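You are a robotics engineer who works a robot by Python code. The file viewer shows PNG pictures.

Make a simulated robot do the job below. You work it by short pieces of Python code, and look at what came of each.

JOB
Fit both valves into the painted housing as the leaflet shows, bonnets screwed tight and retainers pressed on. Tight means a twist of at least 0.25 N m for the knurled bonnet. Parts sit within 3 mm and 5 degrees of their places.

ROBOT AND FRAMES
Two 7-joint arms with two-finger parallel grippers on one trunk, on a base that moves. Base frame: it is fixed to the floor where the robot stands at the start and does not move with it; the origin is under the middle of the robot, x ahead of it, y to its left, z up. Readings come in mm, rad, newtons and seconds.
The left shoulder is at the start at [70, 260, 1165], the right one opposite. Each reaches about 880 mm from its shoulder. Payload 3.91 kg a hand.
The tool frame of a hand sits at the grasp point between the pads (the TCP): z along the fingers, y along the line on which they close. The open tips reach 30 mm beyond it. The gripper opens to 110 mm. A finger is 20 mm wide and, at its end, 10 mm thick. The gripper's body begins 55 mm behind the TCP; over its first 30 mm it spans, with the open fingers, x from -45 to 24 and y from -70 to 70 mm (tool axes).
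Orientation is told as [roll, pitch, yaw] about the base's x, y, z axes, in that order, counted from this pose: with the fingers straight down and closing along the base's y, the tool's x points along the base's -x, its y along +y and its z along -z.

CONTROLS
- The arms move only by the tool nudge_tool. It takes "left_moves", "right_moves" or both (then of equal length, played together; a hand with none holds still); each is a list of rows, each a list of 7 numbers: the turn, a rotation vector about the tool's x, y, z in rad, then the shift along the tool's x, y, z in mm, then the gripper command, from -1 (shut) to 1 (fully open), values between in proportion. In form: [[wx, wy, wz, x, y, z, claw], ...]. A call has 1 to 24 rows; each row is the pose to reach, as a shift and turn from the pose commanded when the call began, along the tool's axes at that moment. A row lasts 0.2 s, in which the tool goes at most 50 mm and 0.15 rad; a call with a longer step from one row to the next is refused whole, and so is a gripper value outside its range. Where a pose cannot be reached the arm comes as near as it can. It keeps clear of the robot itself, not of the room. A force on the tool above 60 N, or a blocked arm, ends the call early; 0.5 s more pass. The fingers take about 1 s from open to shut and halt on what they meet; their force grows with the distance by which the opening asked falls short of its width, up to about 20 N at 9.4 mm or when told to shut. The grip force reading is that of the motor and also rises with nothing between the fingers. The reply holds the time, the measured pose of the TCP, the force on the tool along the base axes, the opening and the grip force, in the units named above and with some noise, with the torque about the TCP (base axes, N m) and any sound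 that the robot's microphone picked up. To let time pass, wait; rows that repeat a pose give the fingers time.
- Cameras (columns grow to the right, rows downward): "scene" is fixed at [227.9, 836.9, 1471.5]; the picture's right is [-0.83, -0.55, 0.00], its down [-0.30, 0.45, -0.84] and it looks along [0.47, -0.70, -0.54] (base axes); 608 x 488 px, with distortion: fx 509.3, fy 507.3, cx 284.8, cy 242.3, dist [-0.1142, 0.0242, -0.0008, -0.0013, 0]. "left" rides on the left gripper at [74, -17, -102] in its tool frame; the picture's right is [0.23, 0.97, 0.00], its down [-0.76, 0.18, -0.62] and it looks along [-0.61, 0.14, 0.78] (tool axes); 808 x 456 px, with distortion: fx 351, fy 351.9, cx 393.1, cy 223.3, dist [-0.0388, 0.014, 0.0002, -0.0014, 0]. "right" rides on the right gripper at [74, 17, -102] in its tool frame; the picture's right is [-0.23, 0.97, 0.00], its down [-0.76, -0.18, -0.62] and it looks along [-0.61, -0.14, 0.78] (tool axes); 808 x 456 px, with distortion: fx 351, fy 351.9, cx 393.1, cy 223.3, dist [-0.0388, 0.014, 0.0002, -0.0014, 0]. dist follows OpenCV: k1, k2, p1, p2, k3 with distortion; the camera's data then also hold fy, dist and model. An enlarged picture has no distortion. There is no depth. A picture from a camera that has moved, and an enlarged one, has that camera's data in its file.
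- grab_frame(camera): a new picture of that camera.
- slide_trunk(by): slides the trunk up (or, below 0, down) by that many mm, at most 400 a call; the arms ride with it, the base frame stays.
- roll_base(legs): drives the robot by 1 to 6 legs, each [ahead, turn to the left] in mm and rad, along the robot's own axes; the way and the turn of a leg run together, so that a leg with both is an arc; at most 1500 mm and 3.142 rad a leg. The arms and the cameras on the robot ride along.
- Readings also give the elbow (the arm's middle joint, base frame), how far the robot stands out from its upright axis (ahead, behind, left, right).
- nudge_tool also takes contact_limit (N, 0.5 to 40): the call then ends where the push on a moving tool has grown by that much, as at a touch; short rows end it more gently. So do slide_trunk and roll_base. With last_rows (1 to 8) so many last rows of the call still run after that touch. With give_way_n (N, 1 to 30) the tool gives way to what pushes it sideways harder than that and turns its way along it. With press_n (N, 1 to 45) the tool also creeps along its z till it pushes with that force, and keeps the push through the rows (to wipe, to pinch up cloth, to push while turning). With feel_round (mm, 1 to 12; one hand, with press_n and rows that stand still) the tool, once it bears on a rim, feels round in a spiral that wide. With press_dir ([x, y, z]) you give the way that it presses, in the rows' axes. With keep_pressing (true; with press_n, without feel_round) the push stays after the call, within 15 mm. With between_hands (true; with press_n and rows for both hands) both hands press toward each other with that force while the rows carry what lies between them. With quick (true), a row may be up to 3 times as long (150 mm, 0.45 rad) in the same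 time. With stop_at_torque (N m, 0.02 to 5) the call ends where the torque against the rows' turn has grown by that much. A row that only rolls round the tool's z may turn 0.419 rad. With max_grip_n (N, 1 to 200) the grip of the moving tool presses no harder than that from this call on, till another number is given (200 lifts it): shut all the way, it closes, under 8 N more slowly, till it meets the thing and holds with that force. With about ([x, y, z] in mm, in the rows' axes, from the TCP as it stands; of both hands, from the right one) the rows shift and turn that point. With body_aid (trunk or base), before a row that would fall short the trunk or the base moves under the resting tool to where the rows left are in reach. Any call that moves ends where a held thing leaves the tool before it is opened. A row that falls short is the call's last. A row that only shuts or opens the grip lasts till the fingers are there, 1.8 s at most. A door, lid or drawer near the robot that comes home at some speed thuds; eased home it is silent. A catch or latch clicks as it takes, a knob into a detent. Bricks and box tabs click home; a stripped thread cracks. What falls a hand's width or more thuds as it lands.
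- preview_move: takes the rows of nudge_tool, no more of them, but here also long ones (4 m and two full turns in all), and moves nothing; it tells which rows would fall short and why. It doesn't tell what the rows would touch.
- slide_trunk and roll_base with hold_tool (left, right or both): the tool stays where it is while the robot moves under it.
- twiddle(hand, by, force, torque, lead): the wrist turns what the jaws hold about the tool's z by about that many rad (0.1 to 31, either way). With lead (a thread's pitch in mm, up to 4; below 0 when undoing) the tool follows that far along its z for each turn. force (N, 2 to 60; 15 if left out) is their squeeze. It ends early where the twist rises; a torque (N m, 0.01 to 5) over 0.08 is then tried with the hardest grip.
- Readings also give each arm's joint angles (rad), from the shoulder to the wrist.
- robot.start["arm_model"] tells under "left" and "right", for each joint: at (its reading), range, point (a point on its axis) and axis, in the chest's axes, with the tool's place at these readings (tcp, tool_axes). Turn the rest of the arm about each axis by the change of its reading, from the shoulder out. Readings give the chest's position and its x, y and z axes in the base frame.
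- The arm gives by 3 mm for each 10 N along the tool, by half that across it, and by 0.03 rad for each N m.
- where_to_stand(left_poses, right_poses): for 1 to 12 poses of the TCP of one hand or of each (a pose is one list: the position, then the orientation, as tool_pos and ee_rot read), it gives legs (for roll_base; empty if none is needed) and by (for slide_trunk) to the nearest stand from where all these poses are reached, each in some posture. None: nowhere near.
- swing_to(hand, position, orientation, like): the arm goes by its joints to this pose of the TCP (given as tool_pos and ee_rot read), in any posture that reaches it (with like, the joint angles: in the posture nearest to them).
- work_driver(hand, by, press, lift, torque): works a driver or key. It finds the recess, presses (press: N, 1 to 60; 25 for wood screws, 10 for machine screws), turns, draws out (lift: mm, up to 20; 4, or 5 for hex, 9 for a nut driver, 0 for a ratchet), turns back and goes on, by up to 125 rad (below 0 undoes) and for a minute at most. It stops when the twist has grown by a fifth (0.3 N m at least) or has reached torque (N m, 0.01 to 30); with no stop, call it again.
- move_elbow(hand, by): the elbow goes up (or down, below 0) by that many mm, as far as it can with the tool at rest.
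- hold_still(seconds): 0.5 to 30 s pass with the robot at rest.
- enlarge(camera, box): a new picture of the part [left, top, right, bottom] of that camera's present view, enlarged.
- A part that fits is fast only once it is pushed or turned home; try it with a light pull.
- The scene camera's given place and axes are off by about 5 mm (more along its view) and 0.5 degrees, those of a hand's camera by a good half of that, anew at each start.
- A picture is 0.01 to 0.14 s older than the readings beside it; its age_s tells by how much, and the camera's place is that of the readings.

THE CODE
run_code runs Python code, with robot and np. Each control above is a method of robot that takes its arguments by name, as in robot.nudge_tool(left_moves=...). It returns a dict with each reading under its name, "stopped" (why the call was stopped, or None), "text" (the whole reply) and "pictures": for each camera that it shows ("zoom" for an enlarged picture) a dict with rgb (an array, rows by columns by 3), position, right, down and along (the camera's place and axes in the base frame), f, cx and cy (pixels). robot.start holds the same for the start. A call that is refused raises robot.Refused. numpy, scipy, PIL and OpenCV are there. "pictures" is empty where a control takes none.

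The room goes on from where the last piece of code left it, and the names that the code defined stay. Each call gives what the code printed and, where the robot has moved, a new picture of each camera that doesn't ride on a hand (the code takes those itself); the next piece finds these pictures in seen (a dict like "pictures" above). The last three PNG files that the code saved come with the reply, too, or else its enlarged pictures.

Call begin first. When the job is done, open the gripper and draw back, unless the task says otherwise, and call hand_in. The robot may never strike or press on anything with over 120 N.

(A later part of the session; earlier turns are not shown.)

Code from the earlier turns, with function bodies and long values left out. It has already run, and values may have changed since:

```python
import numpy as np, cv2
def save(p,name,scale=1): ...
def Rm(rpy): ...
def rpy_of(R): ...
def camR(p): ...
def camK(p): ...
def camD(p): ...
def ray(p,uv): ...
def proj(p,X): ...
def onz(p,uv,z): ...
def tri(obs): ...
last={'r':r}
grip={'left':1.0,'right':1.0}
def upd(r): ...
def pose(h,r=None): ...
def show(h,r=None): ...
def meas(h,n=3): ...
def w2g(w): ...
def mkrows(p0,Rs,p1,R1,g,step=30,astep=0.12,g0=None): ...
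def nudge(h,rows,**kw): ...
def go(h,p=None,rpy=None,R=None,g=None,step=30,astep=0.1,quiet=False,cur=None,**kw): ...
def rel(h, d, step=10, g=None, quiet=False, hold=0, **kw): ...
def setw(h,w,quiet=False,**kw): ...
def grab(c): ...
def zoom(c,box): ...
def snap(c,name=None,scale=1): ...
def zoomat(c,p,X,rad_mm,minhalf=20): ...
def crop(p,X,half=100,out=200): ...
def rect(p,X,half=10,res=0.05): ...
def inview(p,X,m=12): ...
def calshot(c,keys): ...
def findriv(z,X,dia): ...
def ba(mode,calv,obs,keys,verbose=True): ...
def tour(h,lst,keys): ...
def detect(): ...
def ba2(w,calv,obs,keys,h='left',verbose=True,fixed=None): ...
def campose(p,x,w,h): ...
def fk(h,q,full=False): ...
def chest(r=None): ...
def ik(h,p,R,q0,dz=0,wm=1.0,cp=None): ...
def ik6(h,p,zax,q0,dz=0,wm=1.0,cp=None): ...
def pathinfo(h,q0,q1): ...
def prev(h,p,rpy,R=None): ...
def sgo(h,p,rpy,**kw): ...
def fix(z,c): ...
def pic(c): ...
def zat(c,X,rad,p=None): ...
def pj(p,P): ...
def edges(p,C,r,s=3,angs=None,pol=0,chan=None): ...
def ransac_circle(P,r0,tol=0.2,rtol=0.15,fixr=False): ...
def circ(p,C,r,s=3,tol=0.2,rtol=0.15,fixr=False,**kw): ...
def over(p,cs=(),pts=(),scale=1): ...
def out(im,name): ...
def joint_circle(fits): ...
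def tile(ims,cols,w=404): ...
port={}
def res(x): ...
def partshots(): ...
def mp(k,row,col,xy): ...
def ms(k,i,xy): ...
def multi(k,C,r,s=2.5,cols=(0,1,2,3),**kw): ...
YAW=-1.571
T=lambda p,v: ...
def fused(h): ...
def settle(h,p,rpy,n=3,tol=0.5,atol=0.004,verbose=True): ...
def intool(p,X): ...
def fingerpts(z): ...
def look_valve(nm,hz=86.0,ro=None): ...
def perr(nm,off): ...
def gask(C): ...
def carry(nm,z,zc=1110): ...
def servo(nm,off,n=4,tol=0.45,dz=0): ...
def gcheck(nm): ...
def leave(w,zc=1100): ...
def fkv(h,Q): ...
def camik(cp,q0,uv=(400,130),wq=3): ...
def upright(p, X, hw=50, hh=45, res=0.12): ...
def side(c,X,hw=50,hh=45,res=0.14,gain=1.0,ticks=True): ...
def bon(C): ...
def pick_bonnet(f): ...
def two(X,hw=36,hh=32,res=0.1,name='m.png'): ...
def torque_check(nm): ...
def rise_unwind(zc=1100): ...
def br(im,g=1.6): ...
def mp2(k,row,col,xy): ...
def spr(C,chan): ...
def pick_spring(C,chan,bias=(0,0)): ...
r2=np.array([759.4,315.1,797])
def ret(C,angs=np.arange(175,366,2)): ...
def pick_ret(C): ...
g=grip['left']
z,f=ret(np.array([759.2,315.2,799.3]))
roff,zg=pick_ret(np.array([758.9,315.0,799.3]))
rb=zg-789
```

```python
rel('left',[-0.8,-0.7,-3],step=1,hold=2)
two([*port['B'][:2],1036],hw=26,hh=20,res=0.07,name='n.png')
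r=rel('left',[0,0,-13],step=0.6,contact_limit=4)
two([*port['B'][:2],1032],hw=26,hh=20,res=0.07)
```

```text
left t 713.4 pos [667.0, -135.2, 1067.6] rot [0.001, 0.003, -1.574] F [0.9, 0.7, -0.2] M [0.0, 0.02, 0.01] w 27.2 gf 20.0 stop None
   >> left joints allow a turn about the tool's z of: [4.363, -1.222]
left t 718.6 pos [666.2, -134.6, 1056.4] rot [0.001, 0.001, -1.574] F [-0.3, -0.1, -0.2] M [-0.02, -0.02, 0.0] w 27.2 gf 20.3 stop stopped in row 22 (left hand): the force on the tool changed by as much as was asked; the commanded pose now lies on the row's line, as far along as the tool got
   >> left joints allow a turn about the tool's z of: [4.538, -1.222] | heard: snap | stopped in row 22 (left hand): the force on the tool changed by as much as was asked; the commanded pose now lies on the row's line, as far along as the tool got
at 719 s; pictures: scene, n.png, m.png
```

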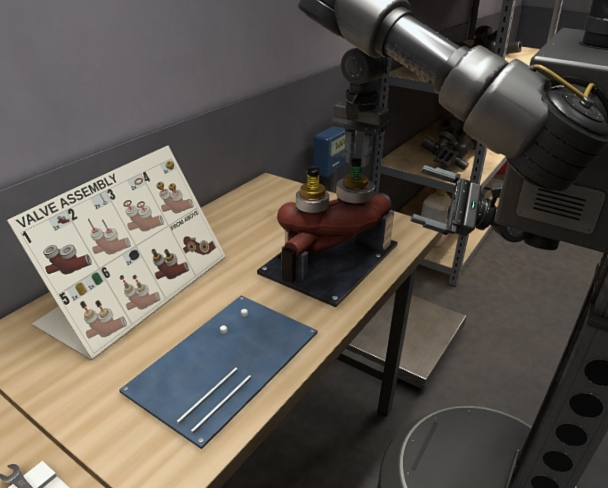

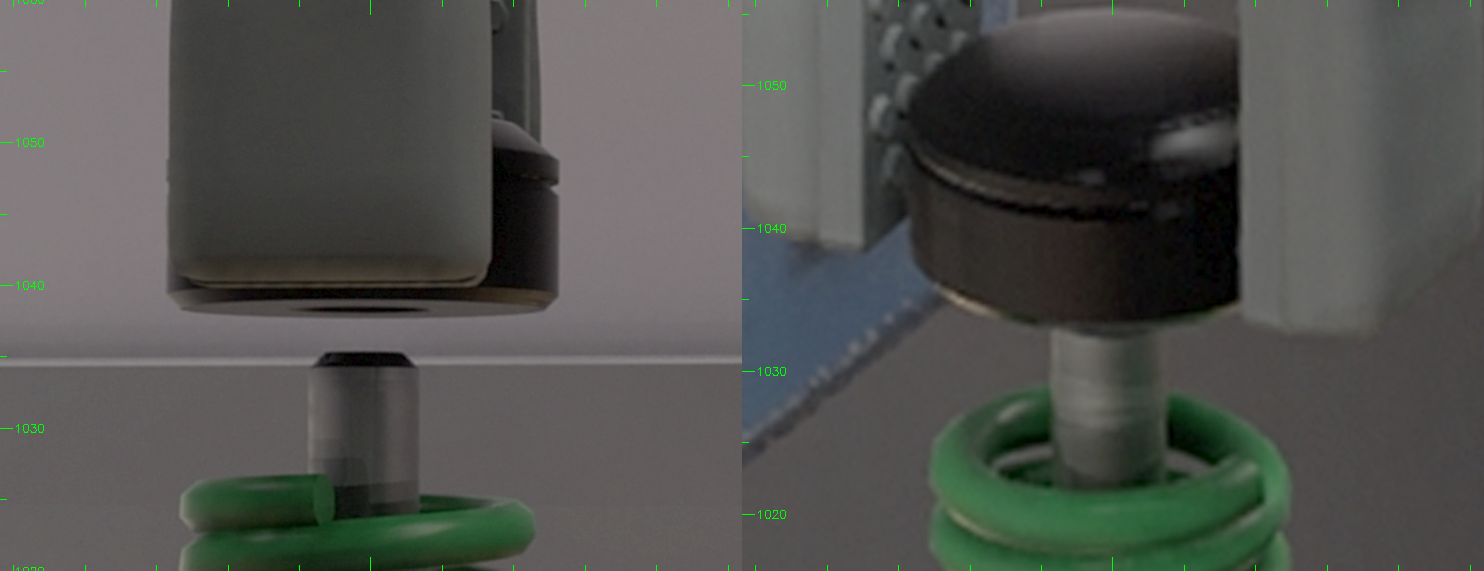

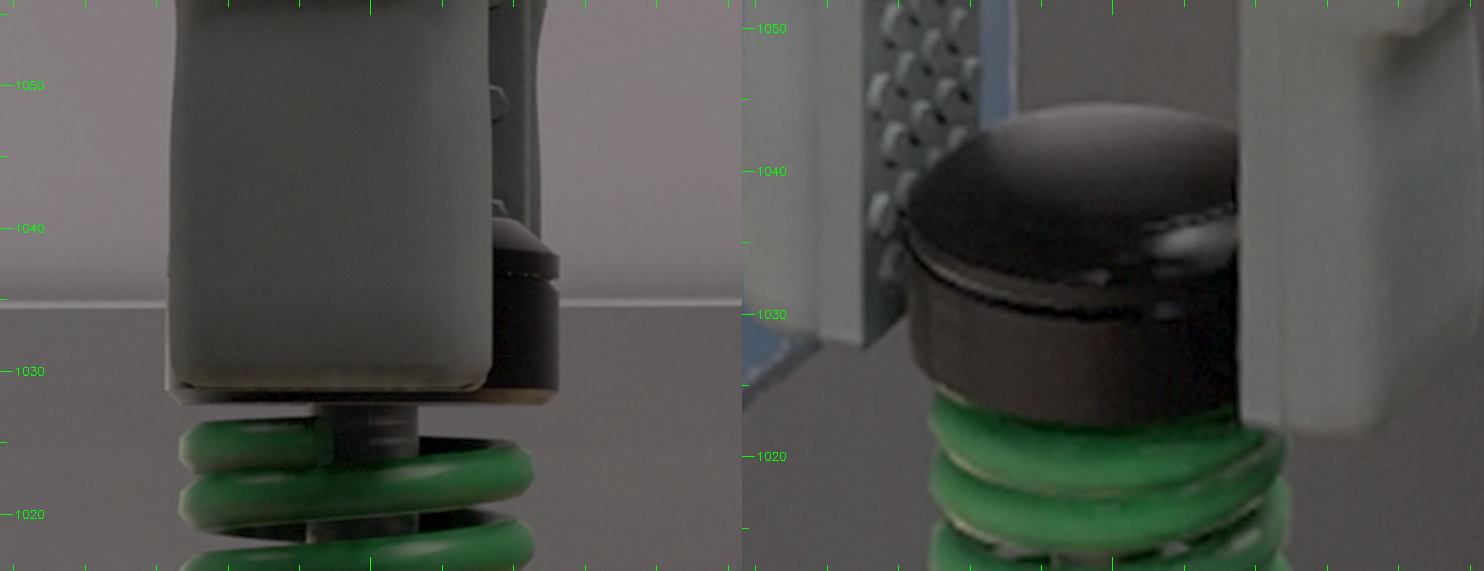

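```python
g=grip['left']
r=nudge('left',[[0,0,0,0,0,0,g]]*8,press_n=10); show('left')
r=rel('left',[0,0,3],step=0.7,hold=2)
r=rel('left',[0,0,13],step=0.6,contact_limit=3)
two([*port['B'][:2],1032],hw=26,hh=20,res=0.07)
```

```text
left t 720.4 pos [665.9, -134.5, 1056.3] rot [0.003, 0.001, -1.574] F [0.5, 1.1, 10.5] M [0.07, -0.01, 0.0] w 27.2 gf 20.3 stop None
   >> left joints allow a turn about the tool's z of: [4.538, -1.222]
left t 721.9 pos [666.0, -134.6, 1056.3] rot [0.003, 0.001, -1.574] F [0.2, 0.7, 2.7] M [0.01, -0.03, 0.04] w 27.2 gf 20.0 stop None
   >> left joints allow a turn about the tool's z of: [4.363, -1.222]
left t 726.3 pos [666.2, -134.6, 1064.5] rot [0.0, 0.001, -1.574] F [-1.5, 0.9, -1.7] M [0.02, 0.06, 0.04] w 27.2 gf 20.3 stop stopped in row 19 (left hand): the force on the tool changed by as much as was asked; the commanded pose now lies on the row's line, as far along as the tool got
   >> left joints allow a turn about the tool's z of: [4.538, -1.222] | stopped in row 19 (left hand): the force on the tool changed by as much as was asked; the commanded pose now lies on the row's line, as far along as the tool got
at 726 s; pictures: scene, m.png
```

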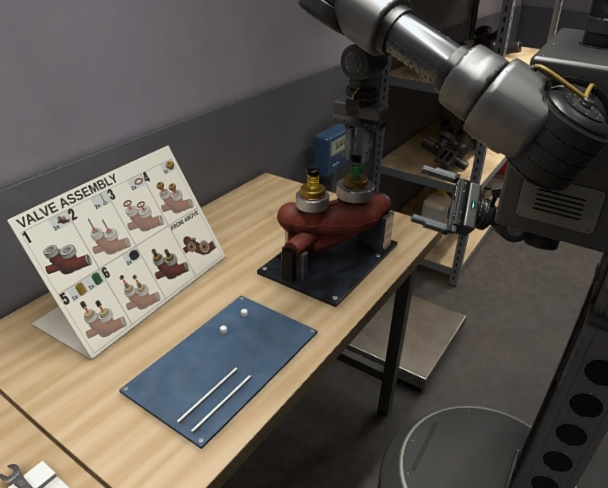

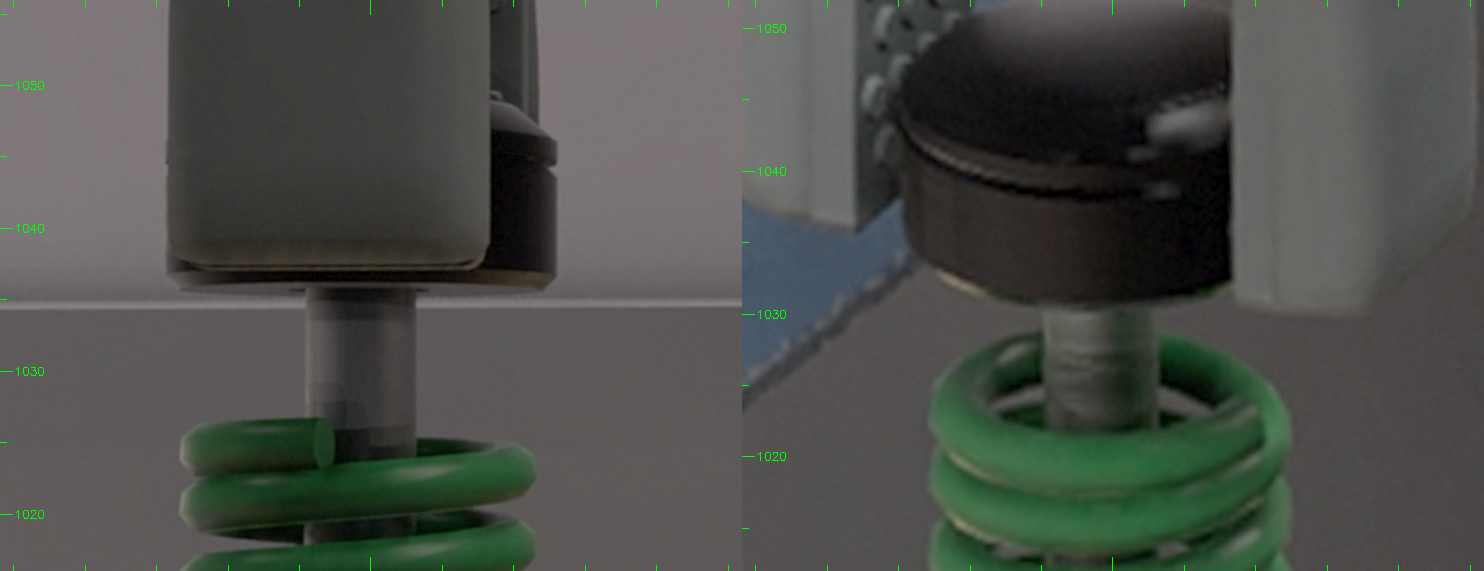

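```python
r=rel('left',[-0.2,0,-14],step=0.6,contact_limit=5)
setw('left',33,quiet=True); setw('left',50)
rel('left',[0,0,65],step=6,quiet=True)
sgo('left',[660,200,1150],[0,0,YAW],g=1.0); upd(robot.hold_still(seconds=2))
out(np.hstack([side('right',port[k]+[0,0,28],48,45,0.13,gain=1.4) for k in 'AB']),'m.png')
out(np.hstack([side('scene',port[k]+[0,0,24],48,45,0.13,gain=1.4) for k in 'AB']),'n.png')
```

```text
left t 730.8 pos [665.3, -135.1, 1057.2] rot [0.001, 0.003, -1.574] F [0.1, -0.2, 1.1] M [0.0, -0.02, 0.01] w 27.2 gf 19.6 stop stopped in row 20 (left hand): the force on the tool changed by as much as was asked; the commanded pose now lies on the row's line, as far along as the tool got
   >> left joints allow a turn about the tool's z of: [4.538, -1.222] | stopped in row 20 (left hand): the force on the tool changed by as much as was asked; the commanded pose now lies on the row's line, as far along as the tool got
left t 732.3 pos [665.3, -135.1, 1056.9] rot [0.006, -0.007, -1.573] F [-0.5, 0.2, 0.2] M [0.0, 0.01, 0.0] w 50.4 gf 0.2 stop None
   >> left joints allow a turn about the tool's z of: [4.538, -1.222]
left t 737.9 pos [654.3, 199.9, 1149.4] rot [-0.001, 0.004, -1.572] F [0.2, 0.4, -0.3] M [0.04, -0.01, 0.03] w 109.6 gf 0.1 stop None
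   >> left joints allow a turn about the tool's z of: [4.189, -1.745]
at 740 s; pictures: scene, m.png, n.png
```

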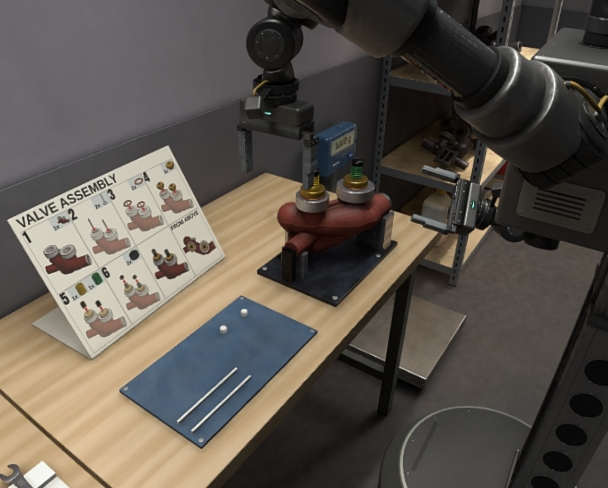

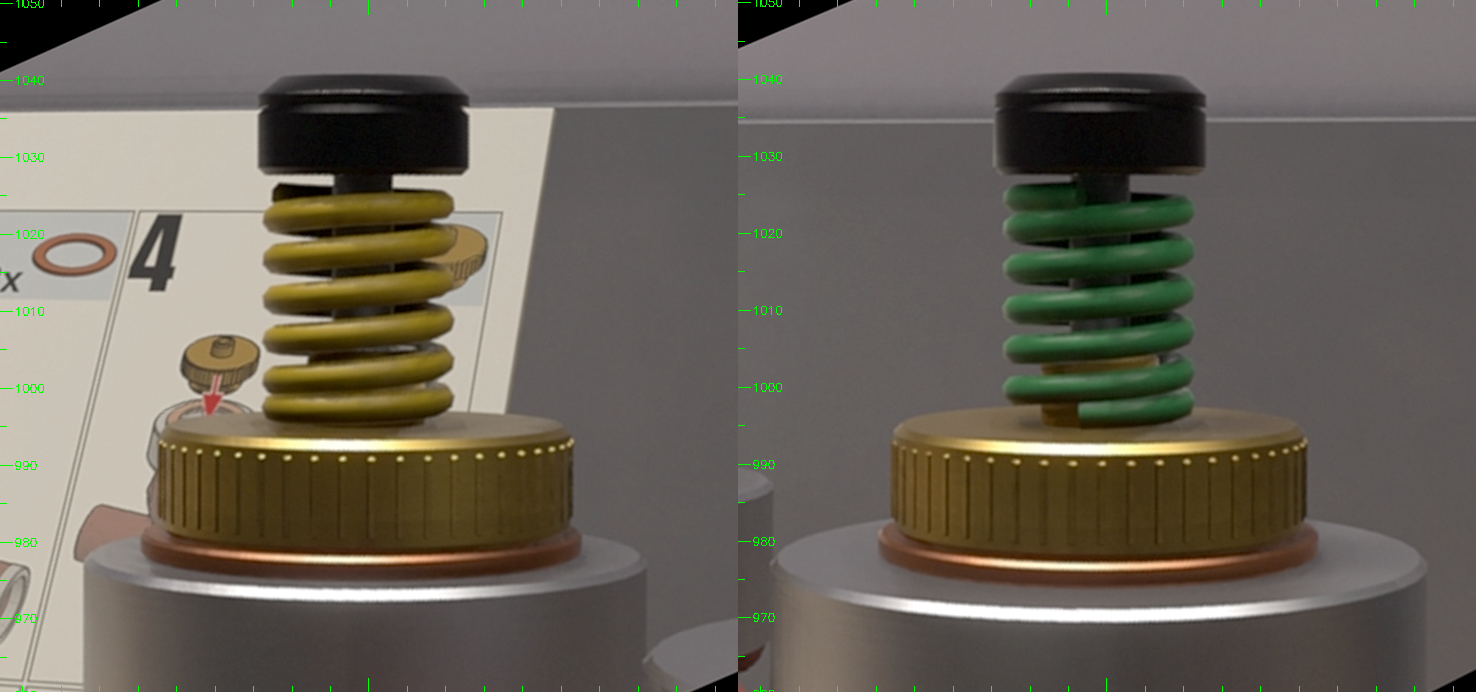

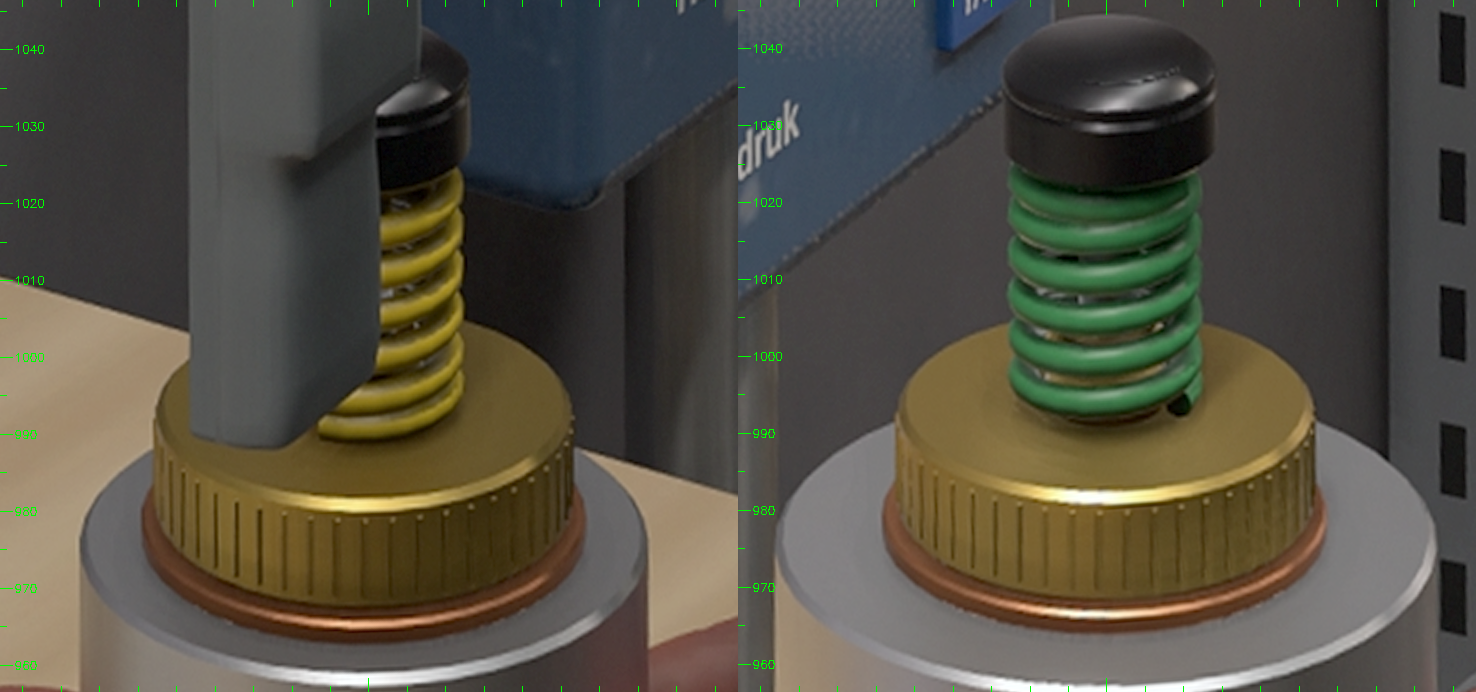

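```python
if prev('left',[600,260,1150],[0,0,YAW]): go('left',[600,260,1150],[0,0,YAW])
p0,Rs=pose('right')
for d in ([-40,-130,-20],[-30,-80,-20],[-30,-30,0]):
    if prev('right',p0+d,None,R=Rs):
        rel('right',d,step=12,contact_limit=8); break
upd(robot.hold_still(seconds=2)); show('left'); show('right')
s=zat('scene',[690,-90,940],125); save(s,'s.png',1.6)
```

```text
left t 740.9 pos [603.6, 258.7, 1150.9] rot [-0.006, -0.006, -1.561] F [-0.4, -0.2, 0.0] M [-0.01, -0.05, 0.01] w 109.6 gf 0.1 stop None
   >> left joints allow a turn about the tool's z of: [4.014, -1.745]
right t 746.8 pos [455.0, -280.6, 965.9] rot [1.978, 0.867, -0.823] F [0.2, -0.4, 0.1] M [0.02, -0.01, 0.03] w 110.2 gf 0.1 stop None
   >> right joints allow a turn about the tool's z of: [0.524, -5.411]
left t 748.8 pos [603.0, 258.1, 1151.3] rot [-0.007, -0.004, -1.563] F [0.3, 1.1, 0.1] M [0.02, 0.02, 0.01] w 109.6 gf 0.1 stop None
right t 748.8 pos [455.2, -280.4, 965.9] rot [1.979, 0.866, -0.824] F [-0.1, -1.0, 1.2] M [0.02, -0.02, 0.03] w 110.2 gf 0.0 stop None
at 749 s; pictures: scene, s.png
```

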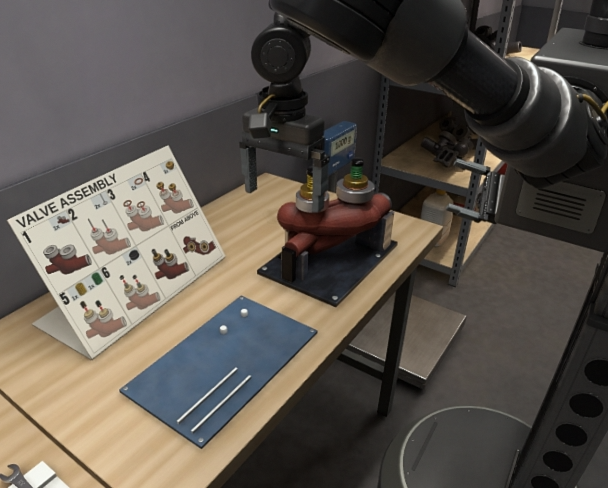

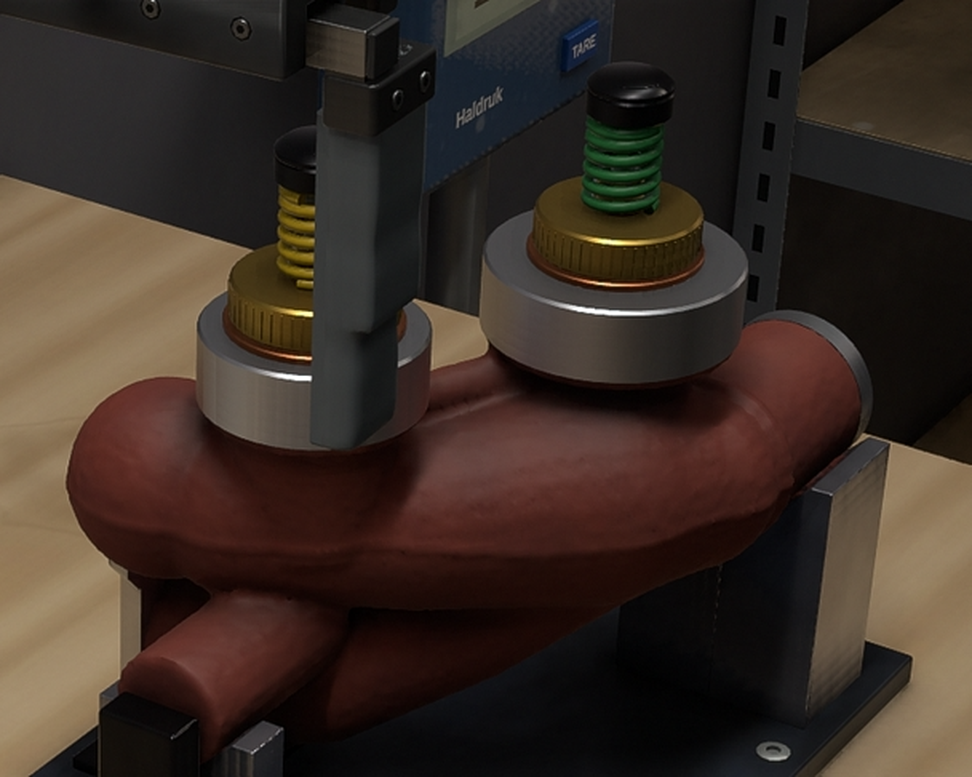

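Request:
hand_in()

```text
Handed in.
```

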